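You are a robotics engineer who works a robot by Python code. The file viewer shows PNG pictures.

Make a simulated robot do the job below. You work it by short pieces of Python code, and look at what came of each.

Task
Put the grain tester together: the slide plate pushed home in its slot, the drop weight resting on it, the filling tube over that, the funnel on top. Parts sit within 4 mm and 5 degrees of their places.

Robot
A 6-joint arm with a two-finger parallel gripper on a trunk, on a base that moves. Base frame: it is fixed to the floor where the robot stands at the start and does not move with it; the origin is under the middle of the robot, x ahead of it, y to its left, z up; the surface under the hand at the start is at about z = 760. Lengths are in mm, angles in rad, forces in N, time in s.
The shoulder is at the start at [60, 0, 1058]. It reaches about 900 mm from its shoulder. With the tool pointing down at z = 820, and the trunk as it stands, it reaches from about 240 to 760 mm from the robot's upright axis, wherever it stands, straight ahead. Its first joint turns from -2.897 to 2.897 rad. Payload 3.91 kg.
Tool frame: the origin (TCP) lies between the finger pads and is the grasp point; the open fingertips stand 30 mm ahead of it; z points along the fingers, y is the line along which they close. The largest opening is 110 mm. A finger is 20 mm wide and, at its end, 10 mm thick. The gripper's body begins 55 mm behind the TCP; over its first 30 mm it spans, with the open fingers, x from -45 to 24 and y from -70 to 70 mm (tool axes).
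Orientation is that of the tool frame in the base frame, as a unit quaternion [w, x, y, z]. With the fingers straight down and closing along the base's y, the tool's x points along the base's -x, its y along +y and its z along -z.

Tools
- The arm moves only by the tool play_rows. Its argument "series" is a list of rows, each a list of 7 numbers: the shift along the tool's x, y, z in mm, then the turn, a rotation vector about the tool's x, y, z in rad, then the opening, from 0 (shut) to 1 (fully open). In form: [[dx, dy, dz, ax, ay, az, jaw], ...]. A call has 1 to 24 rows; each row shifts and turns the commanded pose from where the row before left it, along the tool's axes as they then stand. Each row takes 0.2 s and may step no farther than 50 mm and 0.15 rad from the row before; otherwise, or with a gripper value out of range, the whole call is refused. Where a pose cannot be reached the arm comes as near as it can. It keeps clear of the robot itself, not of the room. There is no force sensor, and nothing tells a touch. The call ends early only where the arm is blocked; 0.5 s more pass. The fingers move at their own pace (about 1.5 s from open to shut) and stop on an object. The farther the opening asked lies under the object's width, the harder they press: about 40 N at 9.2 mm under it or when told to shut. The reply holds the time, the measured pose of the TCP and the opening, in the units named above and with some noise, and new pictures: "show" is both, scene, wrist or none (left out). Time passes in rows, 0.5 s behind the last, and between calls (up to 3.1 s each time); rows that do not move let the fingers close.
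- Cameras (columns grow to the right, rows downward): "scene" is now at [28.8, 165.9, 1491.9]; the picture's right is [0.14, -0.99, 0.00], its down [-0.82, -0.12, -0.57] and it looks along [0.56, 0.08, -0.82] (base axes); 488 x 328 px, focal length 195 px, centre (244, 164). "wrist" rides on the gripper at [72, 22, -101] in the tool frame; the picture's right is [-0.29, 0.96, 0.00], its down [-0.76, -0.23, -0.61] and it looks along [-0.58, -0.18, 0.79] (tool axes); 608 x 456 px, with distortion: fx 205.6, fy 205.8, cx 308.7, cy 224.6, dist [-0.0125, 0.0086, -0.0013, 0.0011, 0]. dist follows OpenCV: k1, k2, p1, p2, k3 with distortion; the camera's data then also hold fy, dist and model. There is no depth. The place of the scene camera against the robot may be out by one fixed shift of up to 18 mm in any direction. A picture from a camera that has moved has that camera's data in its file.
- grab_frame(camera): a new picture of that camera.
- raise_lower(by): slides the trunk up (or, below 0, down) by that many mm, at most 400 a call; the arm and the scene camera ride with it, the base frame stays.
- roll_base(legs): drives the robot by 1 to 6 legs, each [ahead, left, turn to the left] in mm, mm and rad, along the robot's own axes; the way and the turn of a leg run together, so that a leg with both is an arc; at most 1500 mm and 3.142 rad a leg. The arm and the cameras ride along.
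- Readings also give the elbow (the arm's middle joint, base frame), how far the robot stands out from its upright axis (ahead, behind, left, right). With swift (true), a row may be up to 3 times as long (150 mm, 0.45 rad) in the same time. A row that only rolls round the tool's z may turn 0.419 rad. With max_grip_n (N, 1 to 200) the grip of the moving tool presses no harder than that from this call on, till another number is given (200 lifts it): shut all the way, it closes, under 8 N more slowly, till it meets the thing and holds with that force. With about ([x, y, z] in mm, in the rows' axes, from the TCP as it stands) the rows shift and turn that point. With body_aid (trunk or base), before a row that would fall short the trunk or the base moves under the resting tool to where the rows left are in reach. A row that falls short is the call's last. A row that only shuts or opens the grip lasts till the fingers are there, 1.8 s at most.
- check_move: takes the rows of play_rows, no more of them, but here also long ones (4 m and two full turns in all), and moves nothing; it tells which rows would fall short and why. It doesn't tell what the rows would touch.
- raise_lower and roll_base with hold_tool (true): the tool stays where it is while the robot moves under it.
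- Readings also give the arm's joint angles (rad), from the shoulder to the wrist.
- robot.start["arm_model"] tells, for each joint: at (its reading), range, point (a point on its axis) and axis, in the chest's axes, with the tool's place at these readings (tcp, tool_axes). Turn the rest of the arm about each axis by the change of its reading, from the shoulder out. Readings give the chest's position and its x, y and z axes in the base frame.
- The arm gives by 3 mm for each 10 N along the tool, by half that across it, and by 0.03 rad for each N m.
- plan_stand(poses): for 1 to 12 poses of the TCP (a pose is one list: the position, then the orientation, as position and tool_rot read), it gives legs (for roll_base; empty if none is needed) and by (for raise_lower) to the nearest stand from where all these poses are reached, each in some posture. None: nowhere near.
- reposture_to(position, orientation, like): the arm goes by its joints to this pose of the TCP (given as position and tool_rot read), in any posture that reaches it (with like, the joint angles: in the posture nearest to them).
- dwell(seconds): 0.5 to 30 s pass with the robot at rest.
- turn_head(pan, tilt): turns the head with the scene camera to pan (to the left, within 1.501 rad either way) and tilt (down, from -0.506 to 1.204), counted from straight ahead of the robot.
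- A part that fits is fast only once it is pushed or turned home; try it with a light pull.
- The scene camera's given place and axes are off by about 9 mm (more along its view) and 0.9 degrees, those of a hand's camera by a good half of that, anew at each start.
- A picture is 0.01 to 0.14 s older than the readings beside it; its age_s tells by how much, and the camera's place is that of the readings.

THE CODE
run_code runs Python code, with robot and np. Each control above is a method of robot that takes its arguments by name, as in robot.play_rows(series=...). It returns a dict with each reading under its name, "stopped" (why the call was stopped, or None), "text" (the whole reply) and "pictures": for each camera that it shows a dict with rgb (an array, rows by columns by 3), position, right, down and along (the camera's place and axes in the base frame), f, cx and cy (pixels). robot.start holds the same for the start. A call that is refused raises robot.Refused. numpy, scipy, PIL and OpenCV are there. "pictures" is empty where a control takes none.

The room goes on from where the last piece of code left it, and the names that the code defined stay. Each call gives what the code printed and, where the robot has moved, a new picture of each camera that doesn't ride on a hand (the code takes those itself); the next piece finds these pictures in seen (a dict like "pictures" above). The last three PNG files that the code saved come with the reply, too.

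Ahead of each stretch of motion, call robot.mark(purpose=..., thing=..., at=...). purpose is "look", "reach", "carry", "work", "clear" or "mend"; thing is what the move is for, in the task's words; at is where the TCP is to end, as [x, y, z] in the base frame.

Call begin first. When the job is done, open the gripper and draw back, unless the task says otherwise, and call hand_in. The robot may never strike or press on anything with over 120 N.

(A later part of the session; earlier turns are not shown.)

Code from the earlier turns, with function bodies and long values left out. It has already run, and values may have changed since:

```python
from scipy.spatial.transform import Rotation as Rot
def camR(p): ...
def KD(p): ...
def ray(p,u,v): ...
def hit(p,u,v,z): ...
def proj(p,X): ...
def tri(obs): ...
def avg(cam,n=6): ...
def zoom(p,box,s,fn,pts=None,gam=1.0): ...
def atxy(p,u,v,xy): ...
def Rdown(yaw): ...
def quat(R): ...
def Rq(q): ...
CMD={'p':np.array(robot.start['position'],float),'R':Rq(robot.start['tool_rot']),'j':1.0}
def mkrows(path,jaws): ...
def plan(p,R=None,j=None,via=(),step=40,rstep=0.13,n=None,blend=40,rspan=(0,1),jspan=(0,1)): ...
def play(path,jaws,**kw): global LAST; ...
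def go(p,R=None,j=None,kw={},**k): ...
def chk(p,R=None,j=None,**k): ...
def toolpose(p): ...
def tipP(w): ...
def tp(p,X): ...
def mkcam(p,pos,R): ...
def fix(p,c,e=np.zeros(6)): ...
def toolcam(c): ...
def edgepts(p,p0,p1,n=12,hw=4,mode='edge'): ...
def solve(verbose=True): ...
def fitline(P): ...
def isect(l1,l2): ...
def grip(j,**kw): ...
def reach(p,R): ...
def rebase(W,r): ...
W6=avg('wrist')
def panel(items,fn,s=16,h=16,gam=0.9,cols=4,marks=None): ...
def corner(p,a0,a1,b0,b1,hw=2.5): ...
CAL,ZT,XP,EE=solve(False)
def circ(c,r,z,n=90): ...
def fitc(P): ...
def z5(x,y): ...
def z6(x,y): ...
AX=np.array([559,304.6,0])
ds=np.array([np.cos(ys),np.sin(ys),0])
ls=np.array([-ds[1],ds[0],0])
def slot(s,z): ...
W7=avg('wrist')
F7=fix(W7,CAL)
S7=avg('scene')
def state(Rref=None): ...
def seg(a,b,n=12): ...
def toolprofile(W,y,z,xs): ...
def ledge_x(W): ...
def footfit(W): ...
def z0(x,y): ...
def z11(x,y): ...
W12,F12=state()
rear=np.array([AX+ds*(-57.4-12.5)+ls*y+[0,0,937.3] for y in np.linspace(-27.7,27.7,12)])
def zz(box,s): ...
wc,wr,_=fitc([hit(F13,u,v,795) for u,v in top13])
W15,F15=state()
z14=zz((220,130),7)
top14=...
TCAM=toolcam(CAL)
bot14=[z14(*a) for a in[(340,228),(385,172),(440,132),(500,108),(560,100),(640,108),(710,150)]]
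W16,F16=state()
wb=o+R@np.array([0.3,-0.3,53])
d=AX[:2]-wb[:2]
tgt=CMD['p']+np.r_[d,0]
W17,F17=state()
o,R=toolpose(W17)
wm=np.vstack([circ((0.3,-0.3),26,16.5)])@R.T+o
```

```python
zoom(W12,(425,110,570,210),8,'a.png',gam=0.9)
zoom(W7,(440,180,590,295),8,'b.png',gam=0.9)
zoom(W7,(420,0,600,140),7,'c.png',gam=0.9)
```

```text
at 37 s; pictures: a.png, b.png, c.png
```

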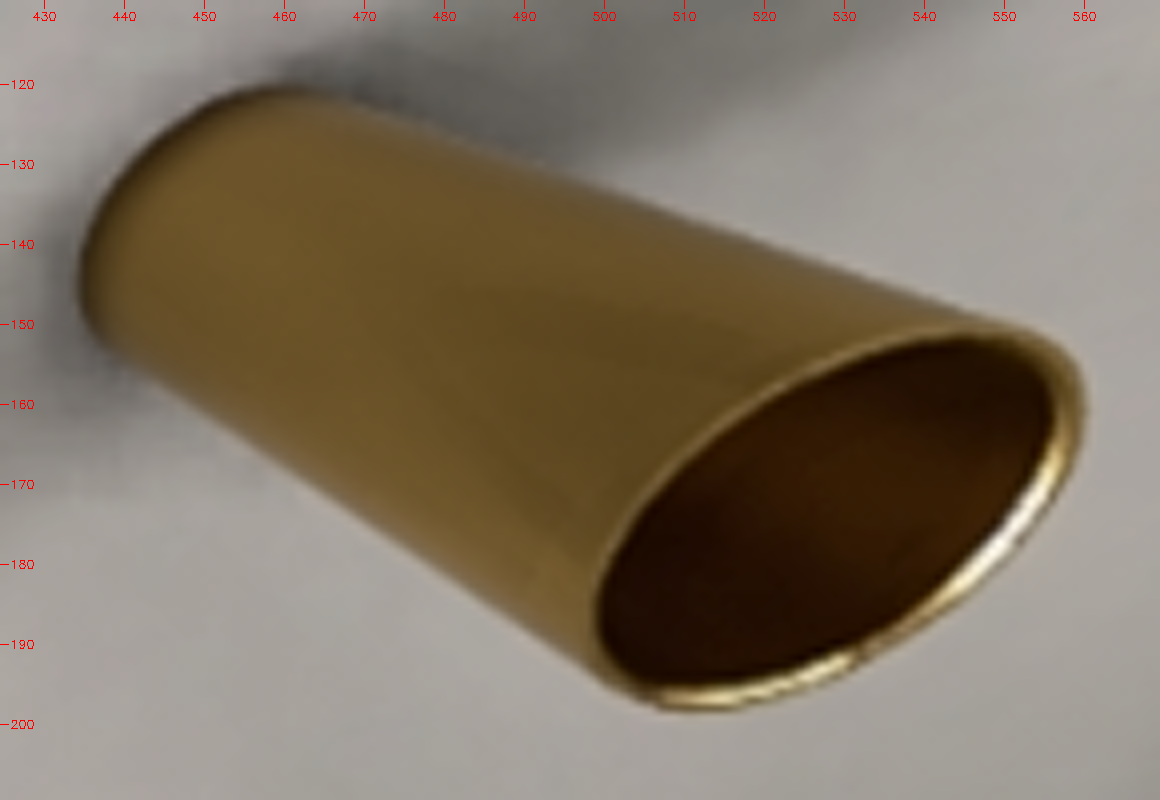

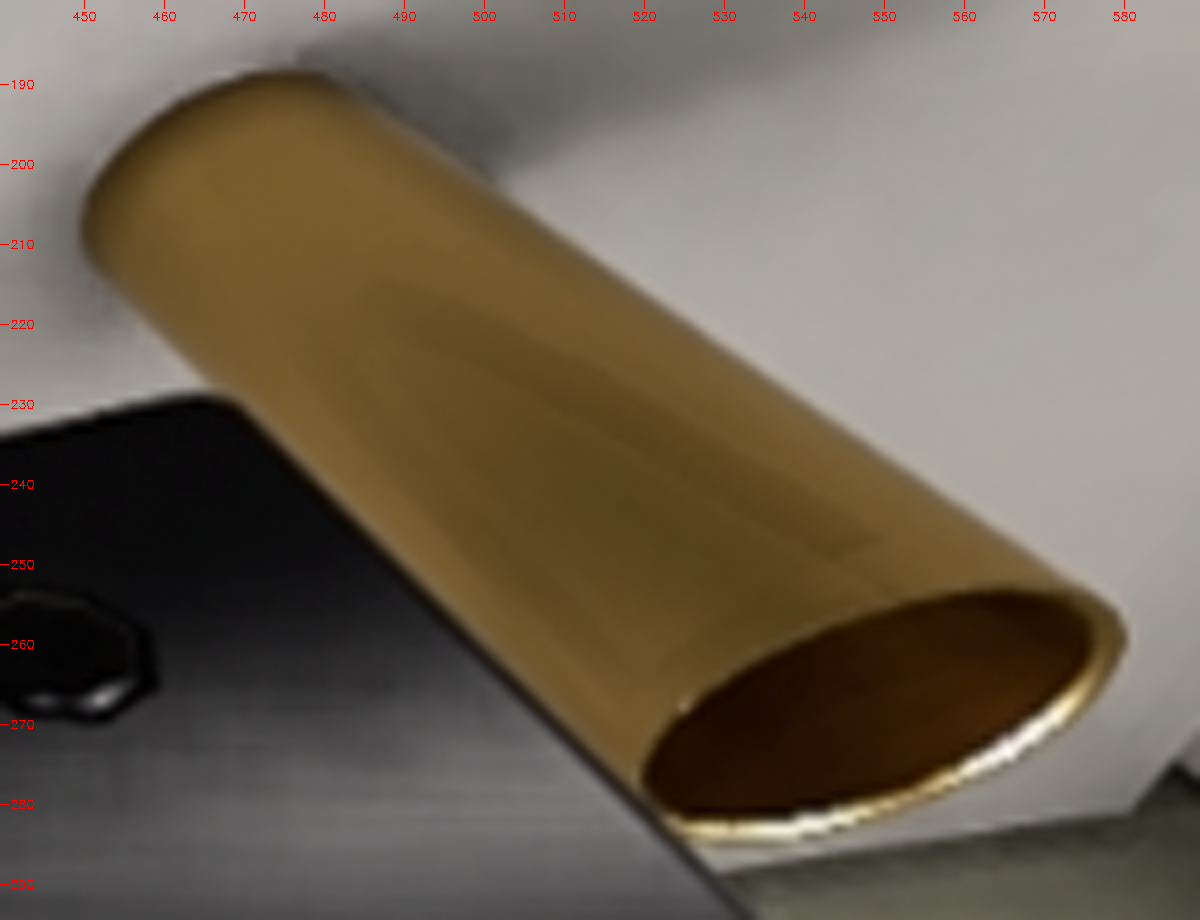

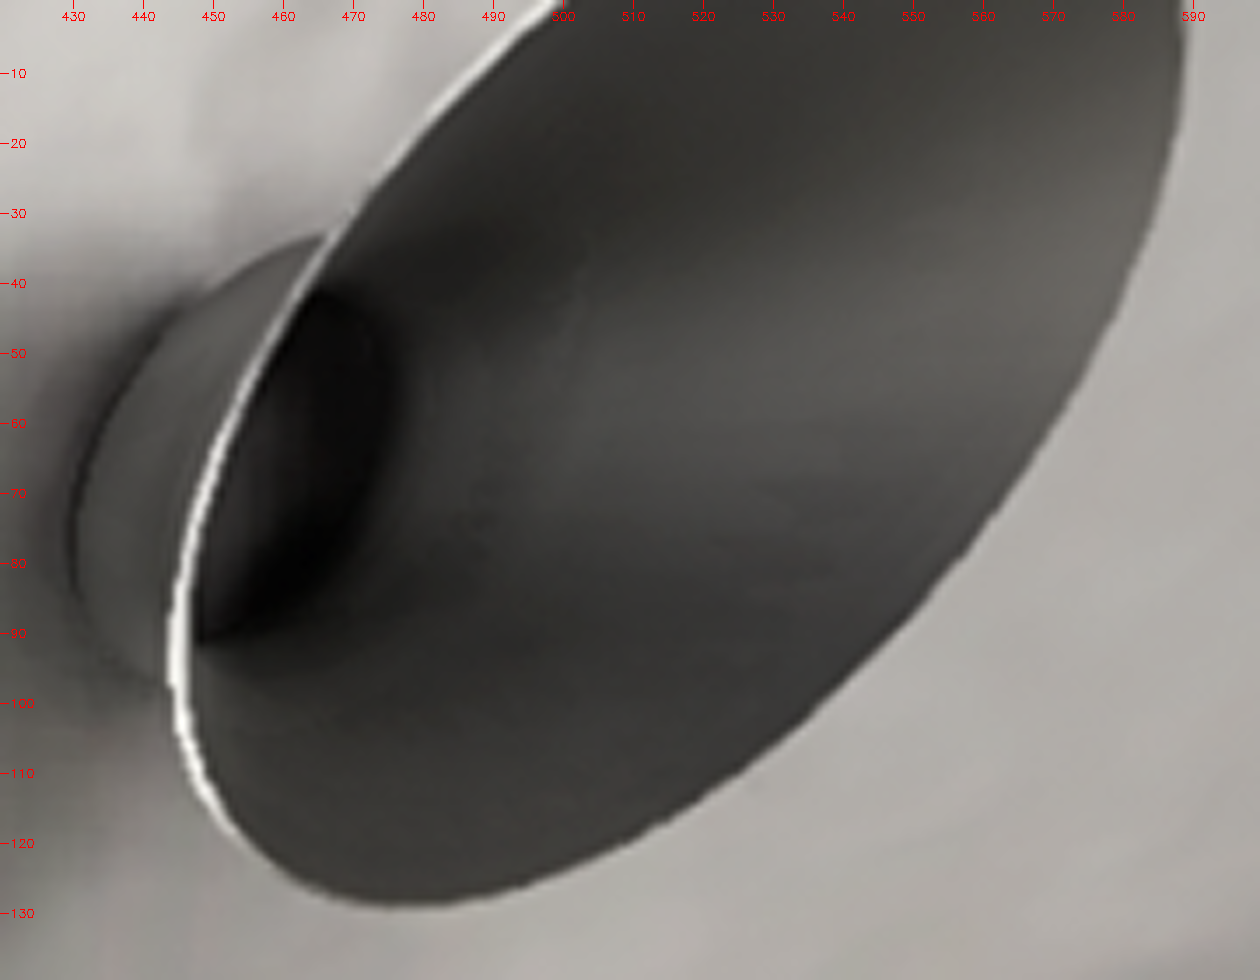

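```python
za=zz((425,110),8);zb=zz((440,180),8);zc=zz((420,0),7)
tt12=[za(*a) for a in[(590,610),(615,535),(690,445),(790,375),(900,332),(975,322),(1050,340),(1086,405),(1065,490),(990,575),(880,655),(780,698),(700,712),(625,695)]]
tt7=[zb(*a) for a in[(700,692),(800,630),(920,592),(1020,580),(1095,595),(1128,635),(1100,700),(1010,765),(890,820),(770,843),(690,838)]]
tb12=[za(*a) for a in[(100,338),(78,275),(100,200),(160,132),(230,93),(290,86)]]
tb7=[zb(*a) for a in[(80,225),(100,170),(160,115),(230,78),(295,68)]]
for z in(905,910,915,920):
    A=[hit(F12,u,v,z) for u,v in tt12];B=[hit(F7,u,v,z) for u,v in tt7];print(z,fitc(A),fitc(B))
print(fitc([hit(F12,u,v,760) for u,v in tb12]),fitc([hit(F7,u,v,760) for u,v in tb7]))
ft7=[zc(*a) for a in[(545,2),(400,155),(300,275),(215,440),(168,630),(190,790),(270,870),(400,908),(560,873),(740,772),(900,620),(1050,425),(1150,230),(1186,40)]]
for z in(825,830,835,840,845): print(z,fitc([hit(F7,u,v,z) for u,v in ft7]))
fb7=[zc(*a) for a in[(180,308),(125,380),(85,460),(72,540),(82,610)]]
print(fitc([hit(F7,u,v,760) for u,v in fb7]),[hit(F7,u,v,760) for u,v in fb7])
fs7=[zc(*a) for a in[(325,233),(260,255),(200,297)]]
print([hit(F7,u,v,775) for u,v in fs7])
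th=[zc(*a) for a in[(330,288),(385,320),(405,390),(385,480),(330,570),(260,630),(205,642)]]
for z in(770,775,780,785): print(z,fitc([hit(F7,u,v,z) for u,v in th]))
zoom(W6,(510,0,608,45),10,'a.png',gam=0.8)
zoom(S7,(195,170,240,215),20,'b.png',gam=0.8)
```

```text
905 (array([619.71, 550.03]), np.float64(29.550253906844507), np.float64(0.2927531861220529)) (array([621.93, 551.74]), np.float64(30.121559262238105), np.float64(0.5800299110899166))
910 (array([615.94, 545.09]), np.float64(28.87631501079788), np.float64(0.28607650037538146)) (array([613.73, 544.76]), np.float64(29.187811361883526), np.float64(0.5620493773828776))
915 (array([612.17, 540.16]), np.float64(28.202376114743227), np.float64(0.27939981462868807)) (array([605.54, 537.78]), np.float64(28.254063461533047), np.float64(0.5440688436758355))
920 (array([608.4 , 535.23]), np.float64(27.528437218688406), np.float64(0.27272312888201544)) (array([597.34, 530.8 ]), np.float64(27.320315561172176), np.float64(0.5260883099687602))
(array([615.39, 543.64]), np.float64(27.861639029501454), np.float64(0.07903099280495604)) (array([615.1 , 545.35]), np.float64(29.35152970393192), np.float64(0.26896304543207117))
825 (array([408.4 , 505.37]), np.float64(53.62131312560786), np.float64(0.46656379645415924))
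830 (array([407.34, 501.67]), np.float64(52.51019254539753), np.float64(0.456895837838389))
835 (array([406.29, 497.96]), np.float64(51.39907196519011), np.float64(0.4472278792226178))
840 (array([405.23, 494.26]), np.float64(50.28795138498232), np.float64(0.4375599206068468))
845 (array([404.18, 490.56]), np.float64(49.17683080477), np.float64(0.4278919619910723))
(array([405.38, 497.36]), np.float64(30.169177512786106), np.float64(0.13140023760702263)) [array([379.72, 481.4 , 760.  ]), array([386.67, 473.91, 760.  ]), array([395.81, 468.54, 760.  ]), array([406.77, 467.35, 760.  ]), array([417.93, 469.89, 760.  ])]
[array([375.78, 493.32, 775.  ]), array([375.64, 484.49, 775.  ]), array([378.14, 476.56, 775.  ])]
770 (array([404.48, 489.68]), np.float64(22.989926858783665), np.float64(0.3230157034873841))
775 (array([403.69, 486.93]), np.float64(22.60196864352194), np.float64(0.31756476853662885))
780 (array([402.9 , 484.17]), np.float64(22.214010428257815), np.float64(0.3121138335859107))
785 (array([402.1 , 481.42]), np.float64(21.826052212984504), np.float64(0.3066628986351885))
at 37 s; pictures: a.png, b.png
```

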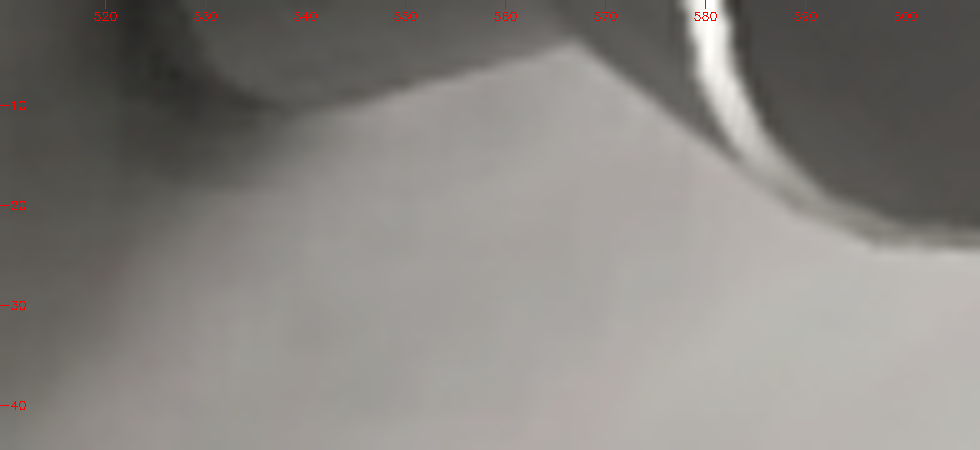

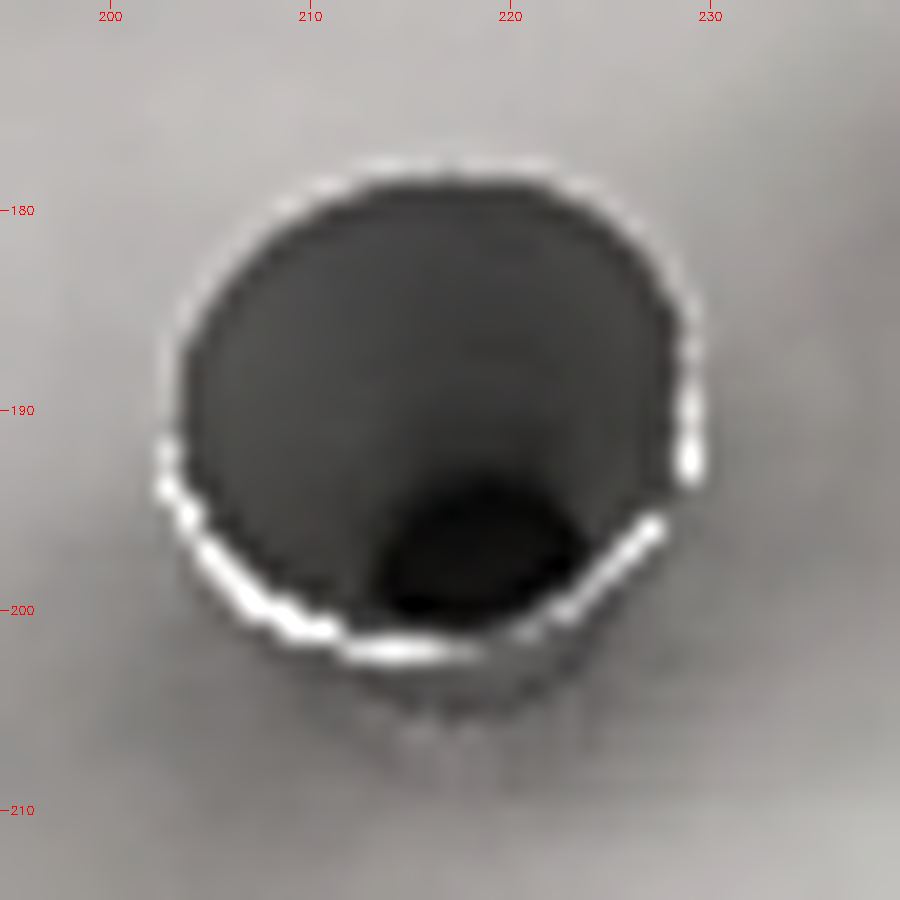

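```python
robot.mark(purpose='clear',thing='drop weight',at=[560,305,1020])
r=grip(0.58)
robot.mark(purpose='reach',thing='filling tube',at=[615.3,544.6,900])
p0=CMD['p'].copy()
r=go([615.3,544.6,962],Rdown(0.03),0.75,via=[[p0[0],p0[1],1035],[612,532,1020]],step=36,blend=35)
W18,F18=state()
tc=np.array([615.3,544.6])
zoom(W18,(220,90,390,260),7,'a.png',gam=0.8,pts=proj(F18,np.vstack([circ(tc,29,910),circ(tc,29,760)])))
S18=avg('scene');zoom(S18,(245,125,305,195),14,'b.png')
zoom(W18,(0,0,608,456),2,'c.png',gam=0.8)
```

```text
t 37.5 rows 1 pos [560.1, 304.9, 987.7] err [ 0.   -0.25 -2.6 ] roterr(mrad) [ 1.97  2.03 -2.  ] grip 64.6 q [-0.286, 0.606, 0.0, 1.435, 0.003, 1.101, 0.255]
t 40.4 rows 12 pos [615.3, 544.3, 963.0] err [ 0.  -0.3  1. ] roterr(mrad) [ 1.91  6.03 -4.  ] grip 81.4 q [-0.635, 1.058, 0.0, 0.707, 0.005, 1.377, 0.607]
tool [615.3  544.53 962.58] d [ 0.   -0.07  0.58] rot [ 2.43  2.44 -3.84]
at 40 s; pictures: scene, a.png, b.png, c.png
```

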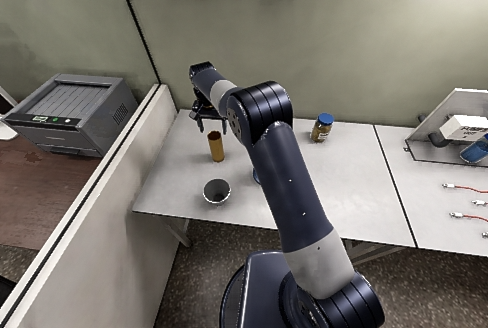

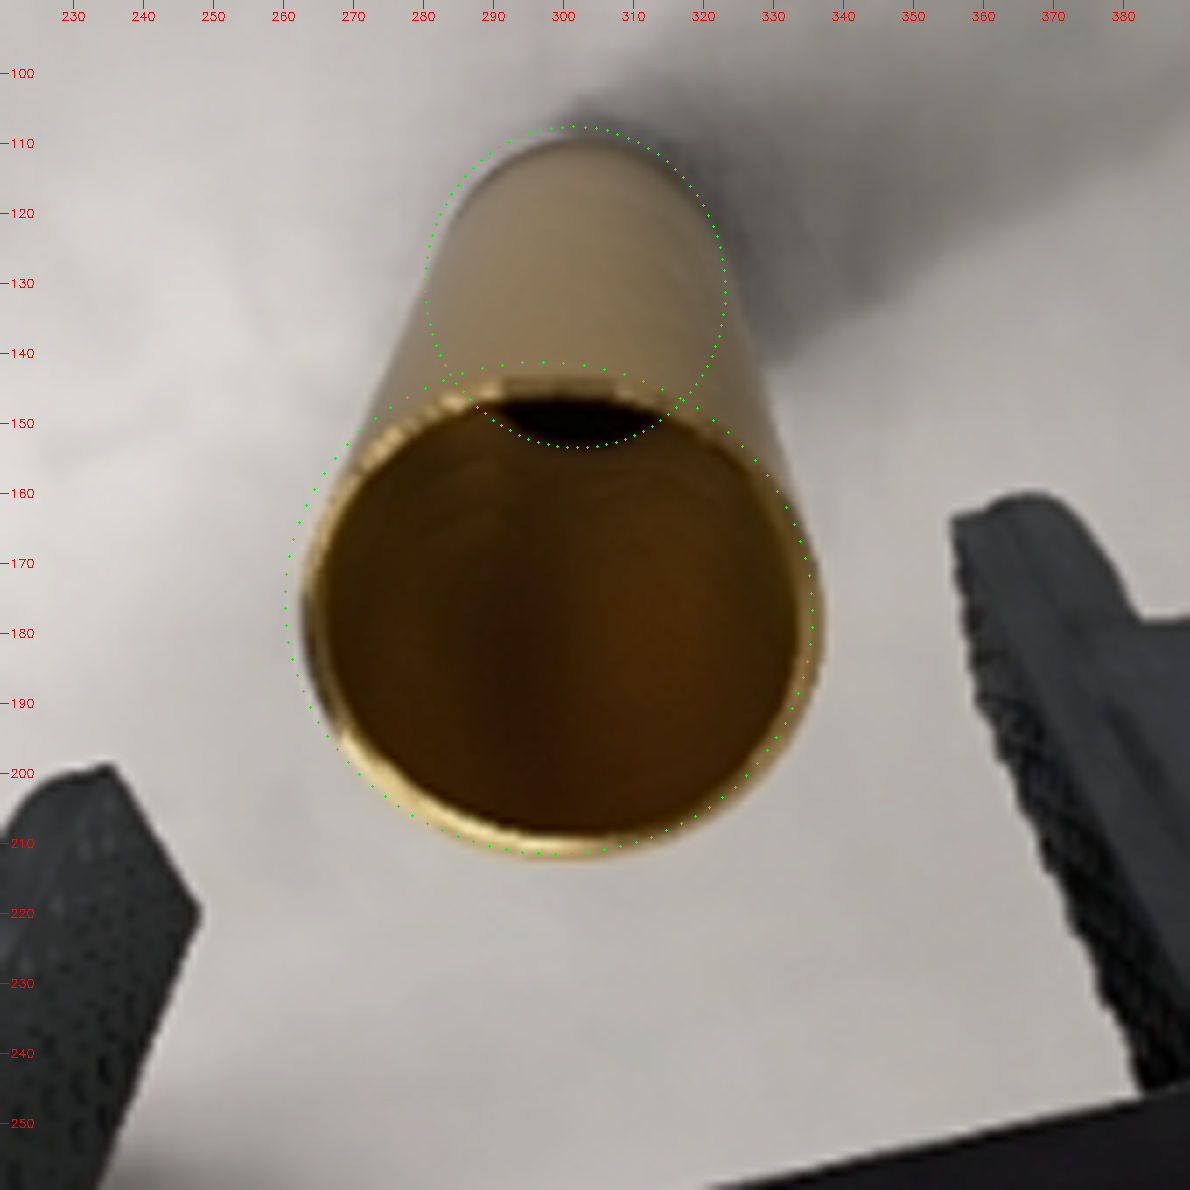

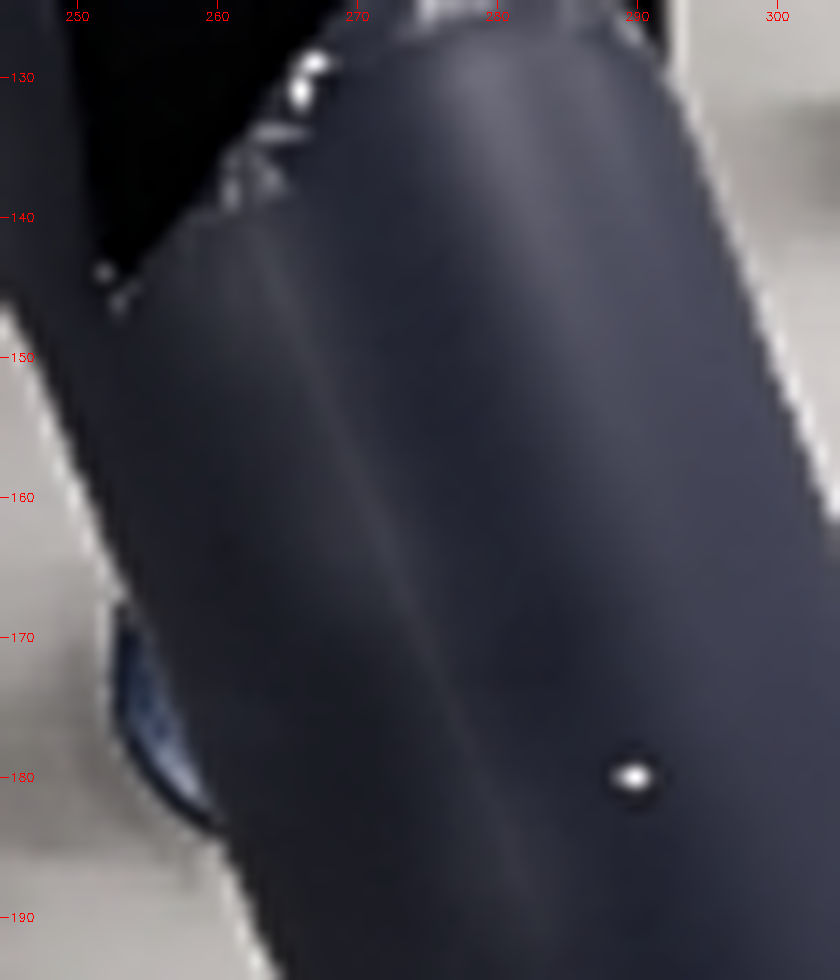

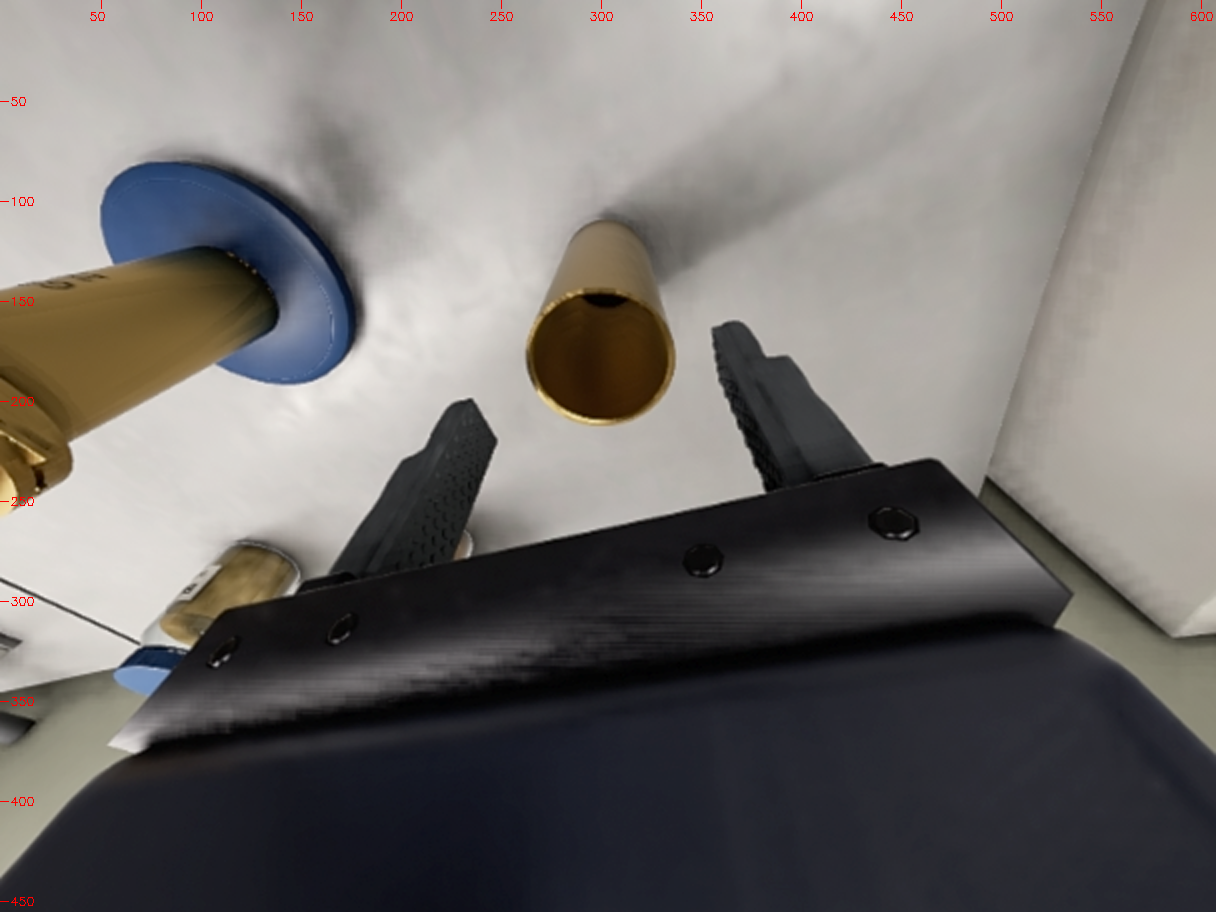

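```python
z18=zz((220,90),7)
tt18=[z18(*a) for a in[(302,610),(318,530),(370,450),(450,397),(550,378),(660,392),(750,445),(805,530),(826,620),(805,720),(740,800),(650,850),(560,863),(460,843),(370,785),(320,700)]]
tc,trr,e=fitc([hit(F18,u,v,910) for u,v in tt18]);print(tc,trr,e)
tip=np.array([AX+ds*32.3+ls*y+[0,0,937] for y in np.linspace(-19,19,5)])
zoom(W18,(0,190,60,265),14,'b.png',gam=0.7,pts=proj(F18,tip))
CMD['p']=toolpose(W18)[0].copy(); CMD['R']=Rot.from_rotvec([0.002,0.003,0]).as_matrix()@CMD['R']
robot.mark(purpose='reach',thing='filling tube',at=[tc[0],tc[1],902])
r=go([tc[0],tc[1],902],Rdown(0.03),0.67,via=[[tc[0],tc[1],945]],step=20,blend=8)
W19,F19=state()
zoom(W19,(210,90,400,290),6,'a.png',gam=0.8,pts=proj(F19,np.vstack([circ(tc,trr,910),circ(tc,trr,760)])))
```

```text
[617.   545.79] 29.053426244673886 0.21985209532804134
t 41.9 rows 6 pos [616.6, 545.9, 901.5] err [-0.4   0.11 -0.5 ] roterr(mrad) [ 0.06 -4.   -4.  ] grip 74.5 q [-0.635, 1.134, 0.0, 0.749, 0.0, 1.255, 0.607]
tool [616.5  545.78 900.78] d [-0.51 -0.   -1.22] rot [ 0.81 -2.65 -5.02]
at 42 s; pictures: scene, b.png, a.png
```

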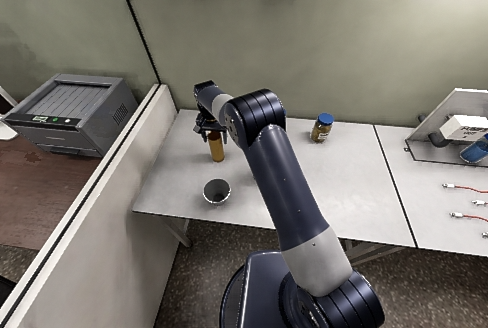

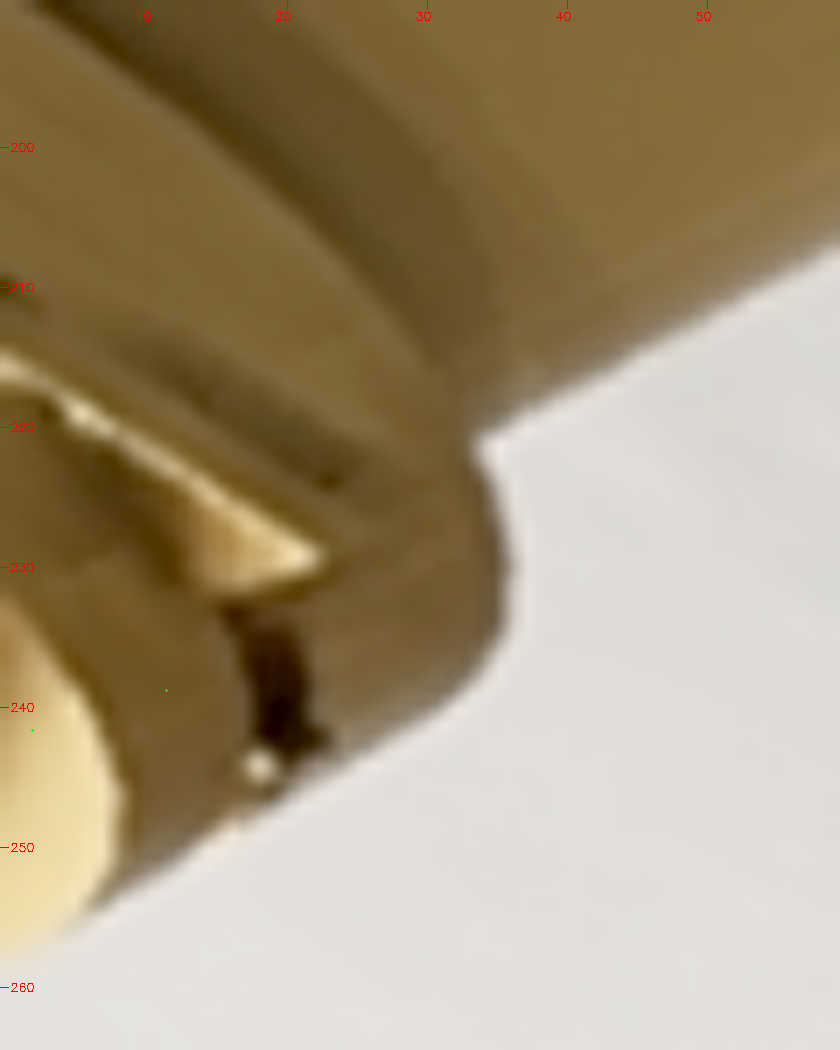

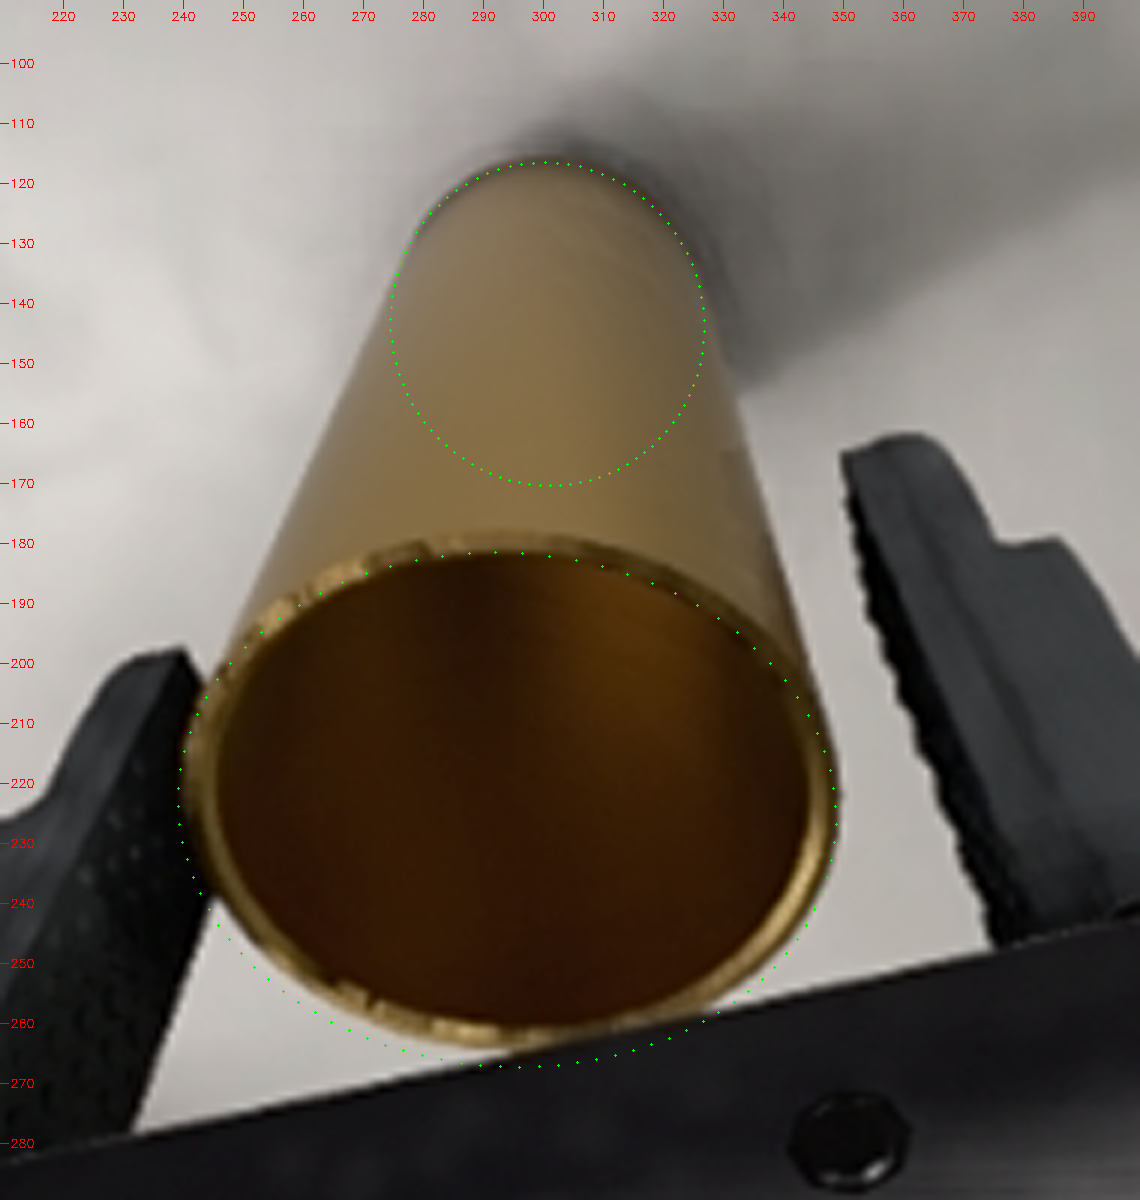

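```python
robot.mark(purpose='reach',thing='filling tube',at=[tc[0],tc[1],902])
r=grip(0.0)
W20,F20=state()
zoom(W20,(210,90,400,290),6,'a.png',gam=0.8)
z19=zz((210,90),6)
tt19=[z19(*a) for a in[(181,780),(205,685),(280,600),(390,548),(510,530),(640,550),(750,610),(815,700),(840,800),(820,890),(760,970),(690,1012),(500,1047),(400,1032),(300,988),(225,910)]]
for z in(-10,-8,-6): print(z,fitc([hit(TCAM,u,v,z) for u,v in tt19]))
```

```text
t 43.0 rows 1 pos [616.6, 545.9, 900.5] err [-0.4   0.11 -1.5 ] roterr(mrad) [-1.97 -2.03 -4.  ] grip 57.9 q [-0.635, 1.136, 0.0, 0.744, -0.002, 1.26, 0.609]
tool [616.81 546.24 901.62] d [-0.2   0.46 -0.38] rot [ 0.3  -1.72 -4.86]
-10 (array([2.02, 1.34]), np.float64(28.47612538548522), np.float64(0.23708954652950276))
-8 (array([0.54, 0.73]), np.float64(29.149281808334077), np.float64(0.24269418370805892))
-6 (array([-0.93,  0.11]), np.float64(29.82243823118294), np.float64(0.24829882088661073))
at 43 s; pictures: scene, a.png
```

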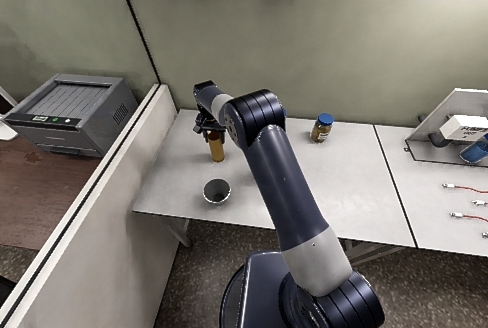

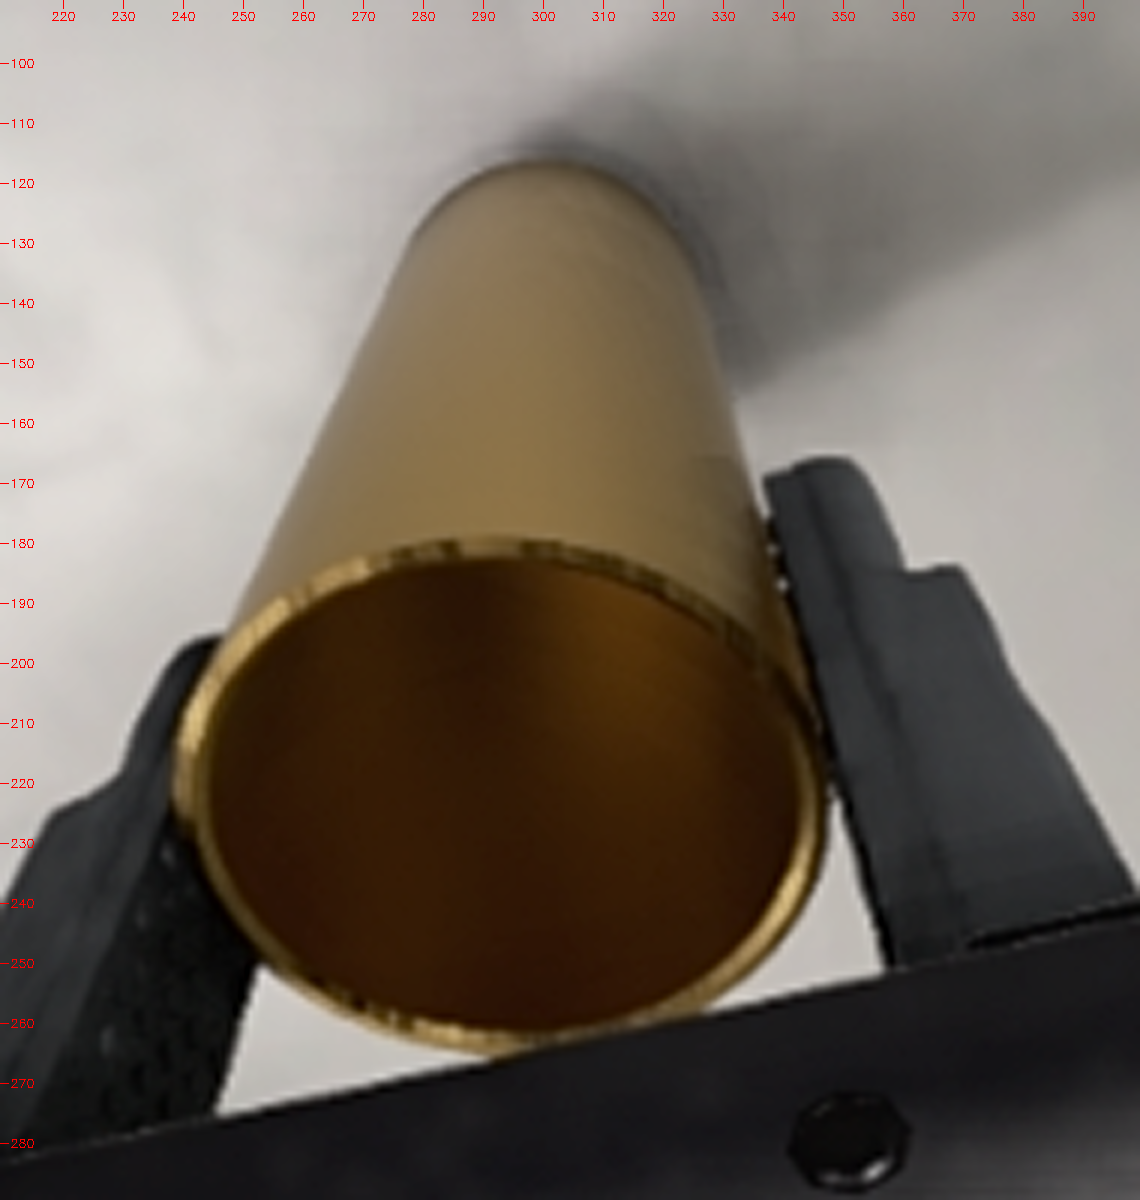

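```python
robot.mark(purpose='carry',thing='filling tube',at=[559,304.6,1087])
kw=dict(via=[[tc[0],tc[1],960],[590,440,1130]],step=38,blend=50)
chk([573,372,1134],Rdown(0.03),**kw)
r=go([573,372,1134],Rdown(0.03),**kw)
W21,F21=state()
o,R=toolpose(W21)
tm=np.vstack([circ((0,0),29.2,-8),circ((0,0),29.2,141.3)])@R.T+o
zoom(W21,(190,85,350,205),7,'a.png',gam=0.9,pts=proj(F21,np.vstack([circ(AX,40,946),circ(AX,26,973.5),rear,tm])))
zoom(W21,(0,0,608,456),2,'b.png',gam=0.8)
```

```text
11 every row is in reach
t 45.6 rows 11 pos [572.7, 371.6, 1133.3] err [-0.3 -0.4 -0.7] roterr(mrad) [-1.97 -2.03 -4.  ] grip 57.9 q [-0.407, 0.56, 0.0, 1.049, -0.002, 1.531, 0.38]
tool [ 572.82  372.23 1132.63] d [-0.18  0.23 -1.37] rot [-1.16  1.26 -4.49]
at 46 s; pictures: scene, a.png, b.png
```

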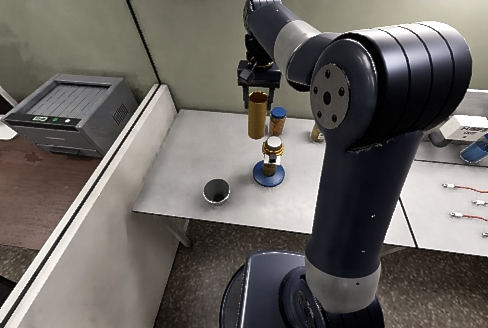

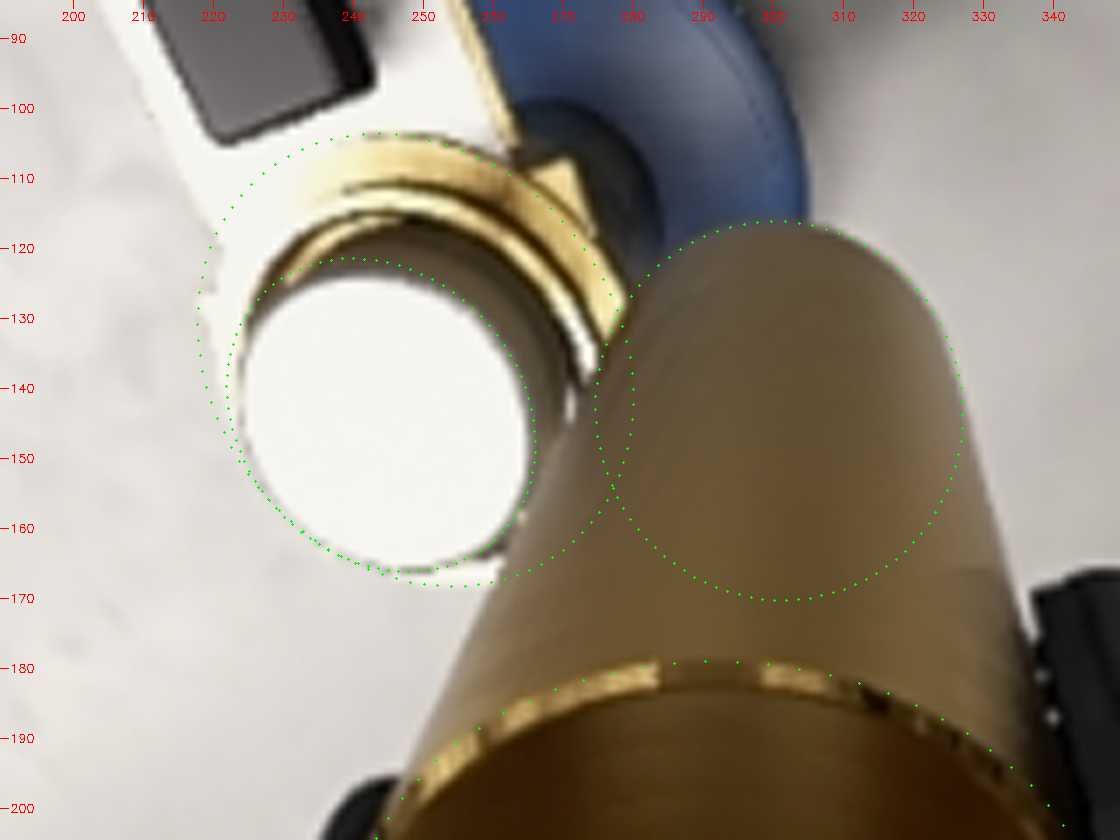

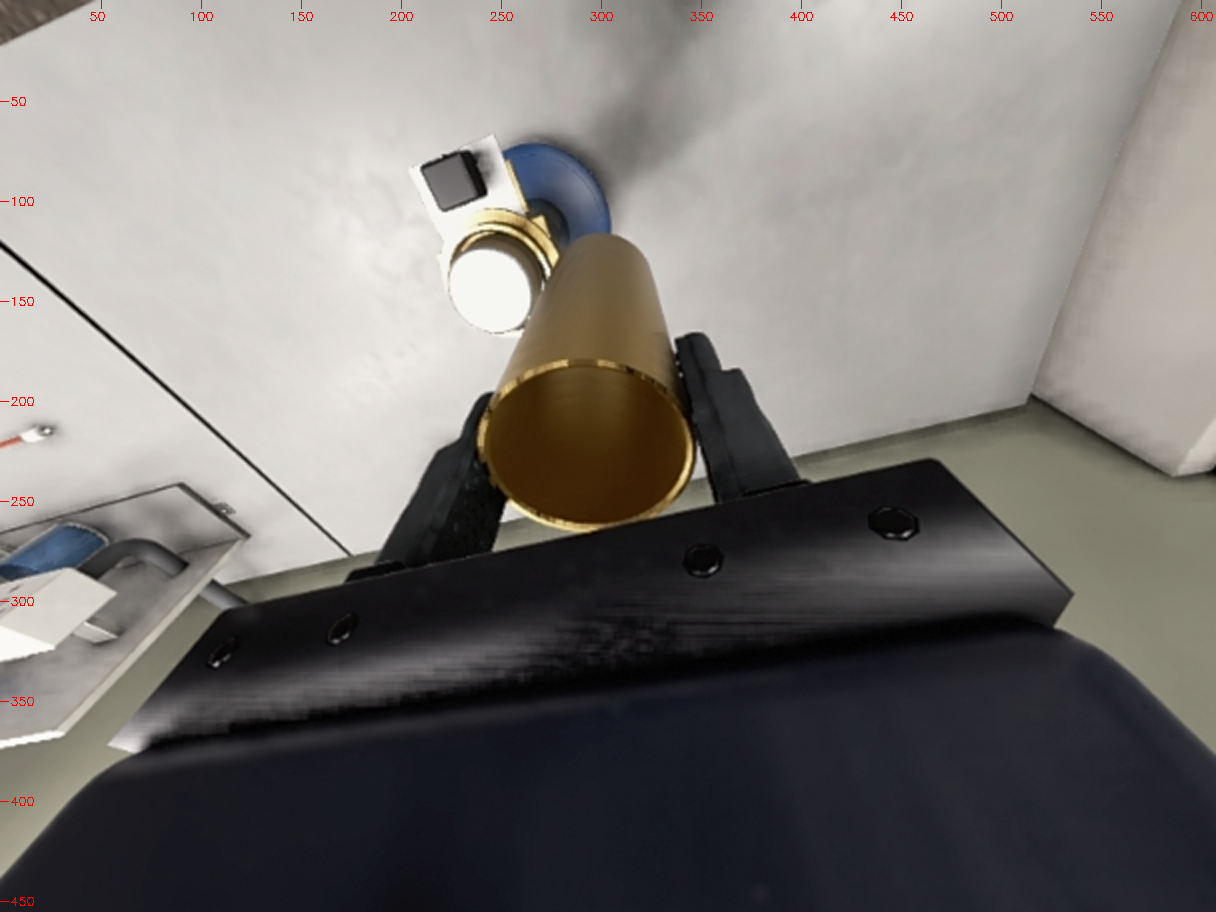

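```python
z21=zz((190,85),7)
wt21=[z21(*a) for a in[(243,385),(255,325),(300,287),(360,276),(430,295),(495,350),(528,430),(520,505),(480,550),(415,567),(340,550),(270,485)]]
for z in(972,974,976): print(z,fitc([hit(F21,u,v,z) for u,v in wt21]))
fl21=[z21(*a) for a in[(340,137),(390,132),(450,143),(510,172),(600,255),(628,300)]]
print([np.linalg.norm(hit(F21,u,v,946)[:2]-AX[:2]).round(1) for u,v in fl21])
robot.mark(purpose='carry',thing='filling tube',at=[559.7,304.8,1121])
r=go([559.7,304.8,1122],Rdown(0.03),via=[[561,312,1132]],step=22,blend=15)
W22,F22=state()
o,R=toolpose(W22)
tm=np.vstack([circ((0,0),29.2,141.3)])@R.T+o
print('tube bottom',o+R@np.array([0,0,141.3]))
zoom(W22,(240,60,360,170),10,'a.png',gam=0.9,pts=proj(F22,np.vstack([circ(AX,40,946),circ(AX,26,972),rear,tm])))
S22=avg('scene');zoom(S22,(250,105,300,175),14,'b.png')
```

```text
972 (array([560.39, 304.33]), np.float64(24.60840739908474), np.float64(0.3315454512005769))
974 (array([559.98, 305.06]), np.float64(24.415618709594003), np.float64(0.3289480375604728))
976 (array([559.57, 305.8 ]), np.float64(24.22283002012584), np.float64(0.3263506239203623))
[np.float64(40.0), np.float64(40.2), np.float64(40.4), np.float64(40.5), np.float64(41.7), np.float64(42.6)]
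t 47.1 rows 6 pos [559.1, 304.1, 1120.9] err [-0.6 -0.7 -1.1] roterr(mrad) [-1.97 -2.03 -4.  ] grip 57.9 q [-0.288, 0.468, 0.0, 1.223, -0.002, 1.45, 0.262]
tool [ 559.33  305.48 1121.67] d [-0.37  0.68 -0.33] rot [-0.31 -0.82 -3.53]
tube bottom [559.44 305.43 980.36]
at 47 s; pictures: scene, a.png, b.png
```

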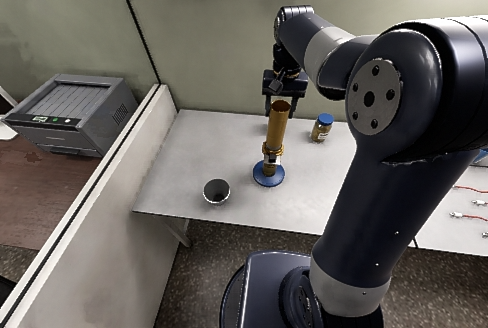

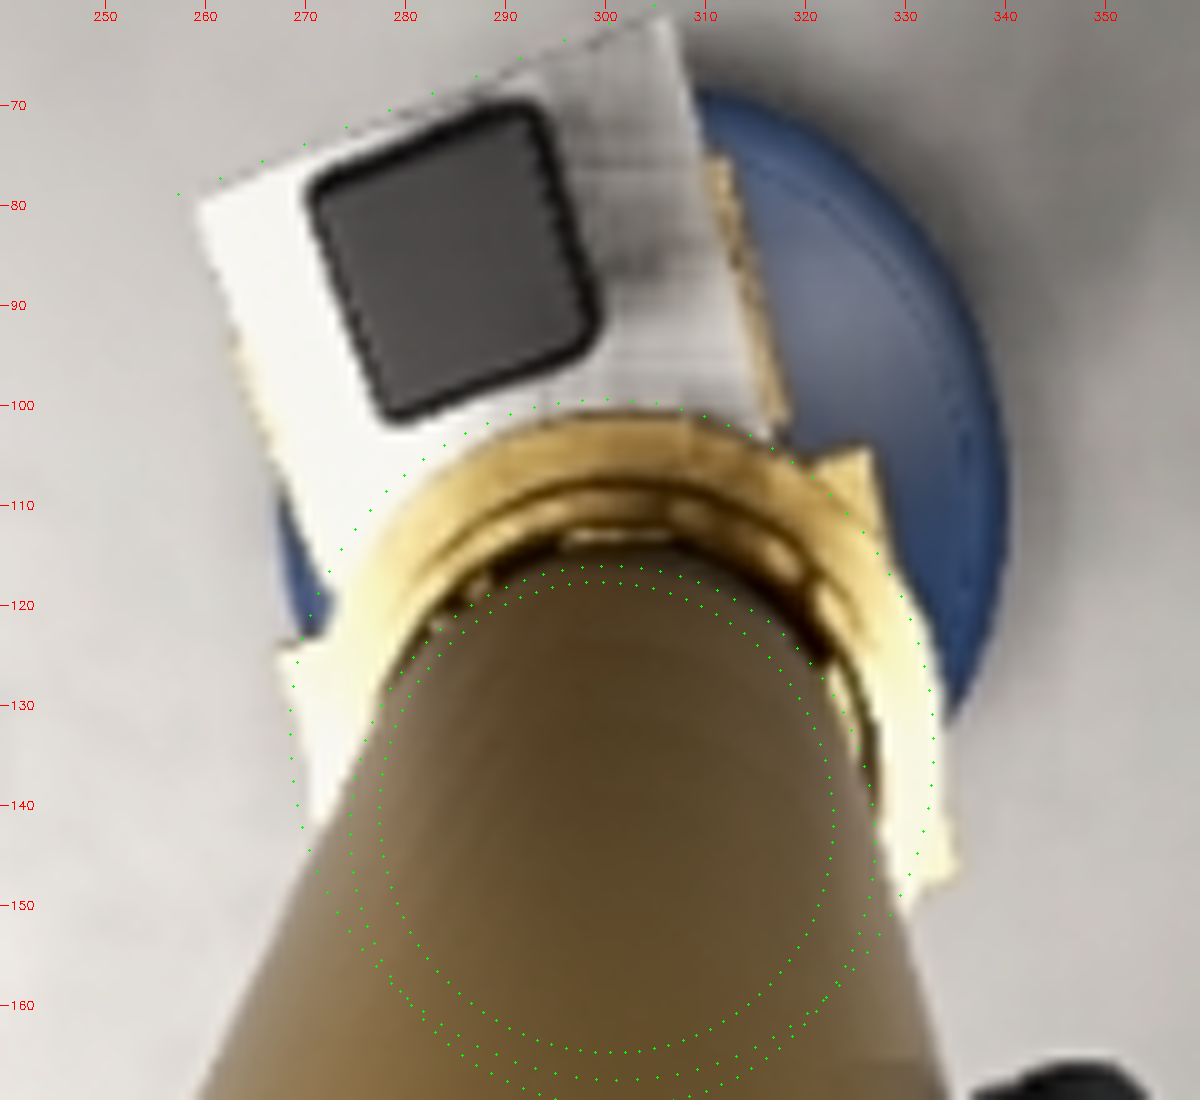

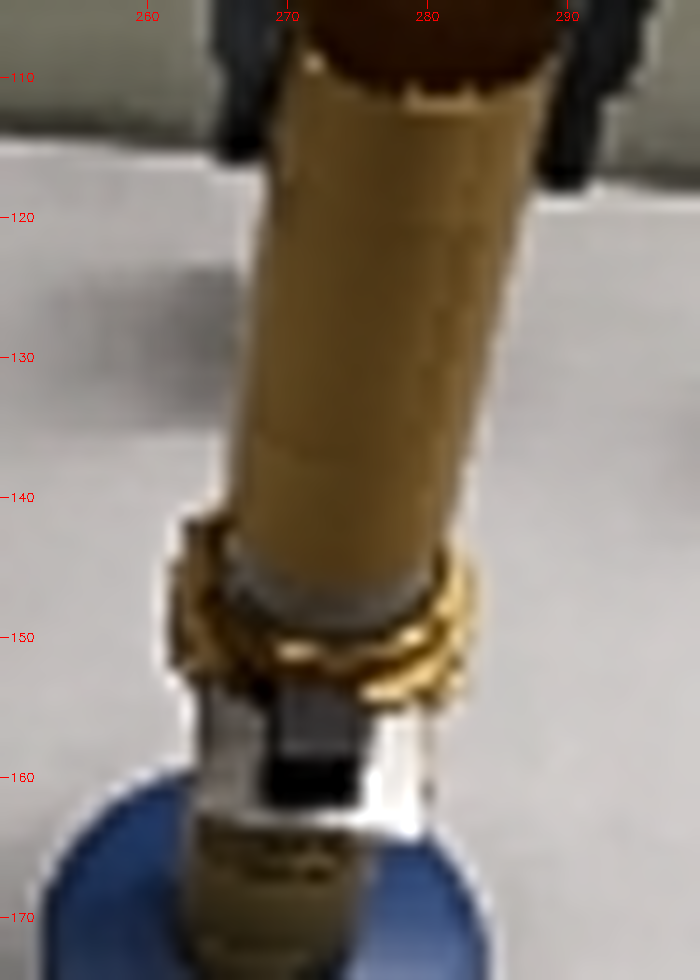

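```python
z22=zz((240,60),10); z16=zz((220,90),7); z17=zz((220,110),7); z12=zz((235,90),7)
def loc(X): X=np.array(X)-AX; return np.array([X@ds,X@ls]).round(2)
for nm,F,z,rr,rl,fl in[('22',F22,z22,(276,652),(872,448),[(480,445),(550,420),(620,412),(700,417),(770,440)]),('16',F16,z16,(210,430),(822,235),[(400,245),(480,209),(560,201),(640,212),(720,243)]),('12',F12,z12,(203,677),(726,525),[(340,556),(430,517),(510,506),(590,513),(640,528)])]:
    a,b=loc(hit(F,*z(*rr),939)),loc(hit(F,*z(*rl),939))
    print(nm,a,b,(a+b)/2,[np.linalg.norm(loc(hit(F,*z(*q),946))).round(1) for q in fl])
print(loc(hit(F22,*z22(196,203),937.2)),loc(hit(F22,*z22(670,15),937.2)),loc(hit(F12,*z12(131,335),937.2)),loc(hit(F12,*z12(557,195),937.2)))
print('tube',loc(o+R@np.array([0,0,141.3])))
z21b=[z21(*a) for a in[(640,287),(690,243),(770,221),(850,237),(915,290),(950,370)]]
print([np.linalg.norm(hit(TCAM,u,v,141.3)[:2]).round(1) for u,v in z21b])
```

```text
22 [-24.09 -36.08] [-23.57  39.83] [-23.83   1.88] [np.float64(38.3), np.float64(38.5), np.float64(38.8), np.float64(39.7), np.float64(40.6)]
16 [-25.55 -36.31] [-25.16  38.93] [-25.36   1.31] [np.float64(39.4), np.float64(40.0), np.float64(40.1), np.float64(40.1), np.float64(40.2)]
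12 [-25.12 -38.09] [-24.96  37.74] [-25.04  -0.18] [np.float64(40.3), np.float64(40.2), np.float64(40.3), np.float64(40.7), np.float64(40.9)]
[-68.62 -26.19] [-68.61  29.05] [-69.93 -27.56] [-69.33  27.2 ]
tube [0.46 0.82]
[np.float64(28.9), np.float64(29.2), np.float64(29.2), np.float64(29.3), np.float64(28.9), np.float64(28.1)]
at 47 s; pictures: none, as the robot has not moved
```

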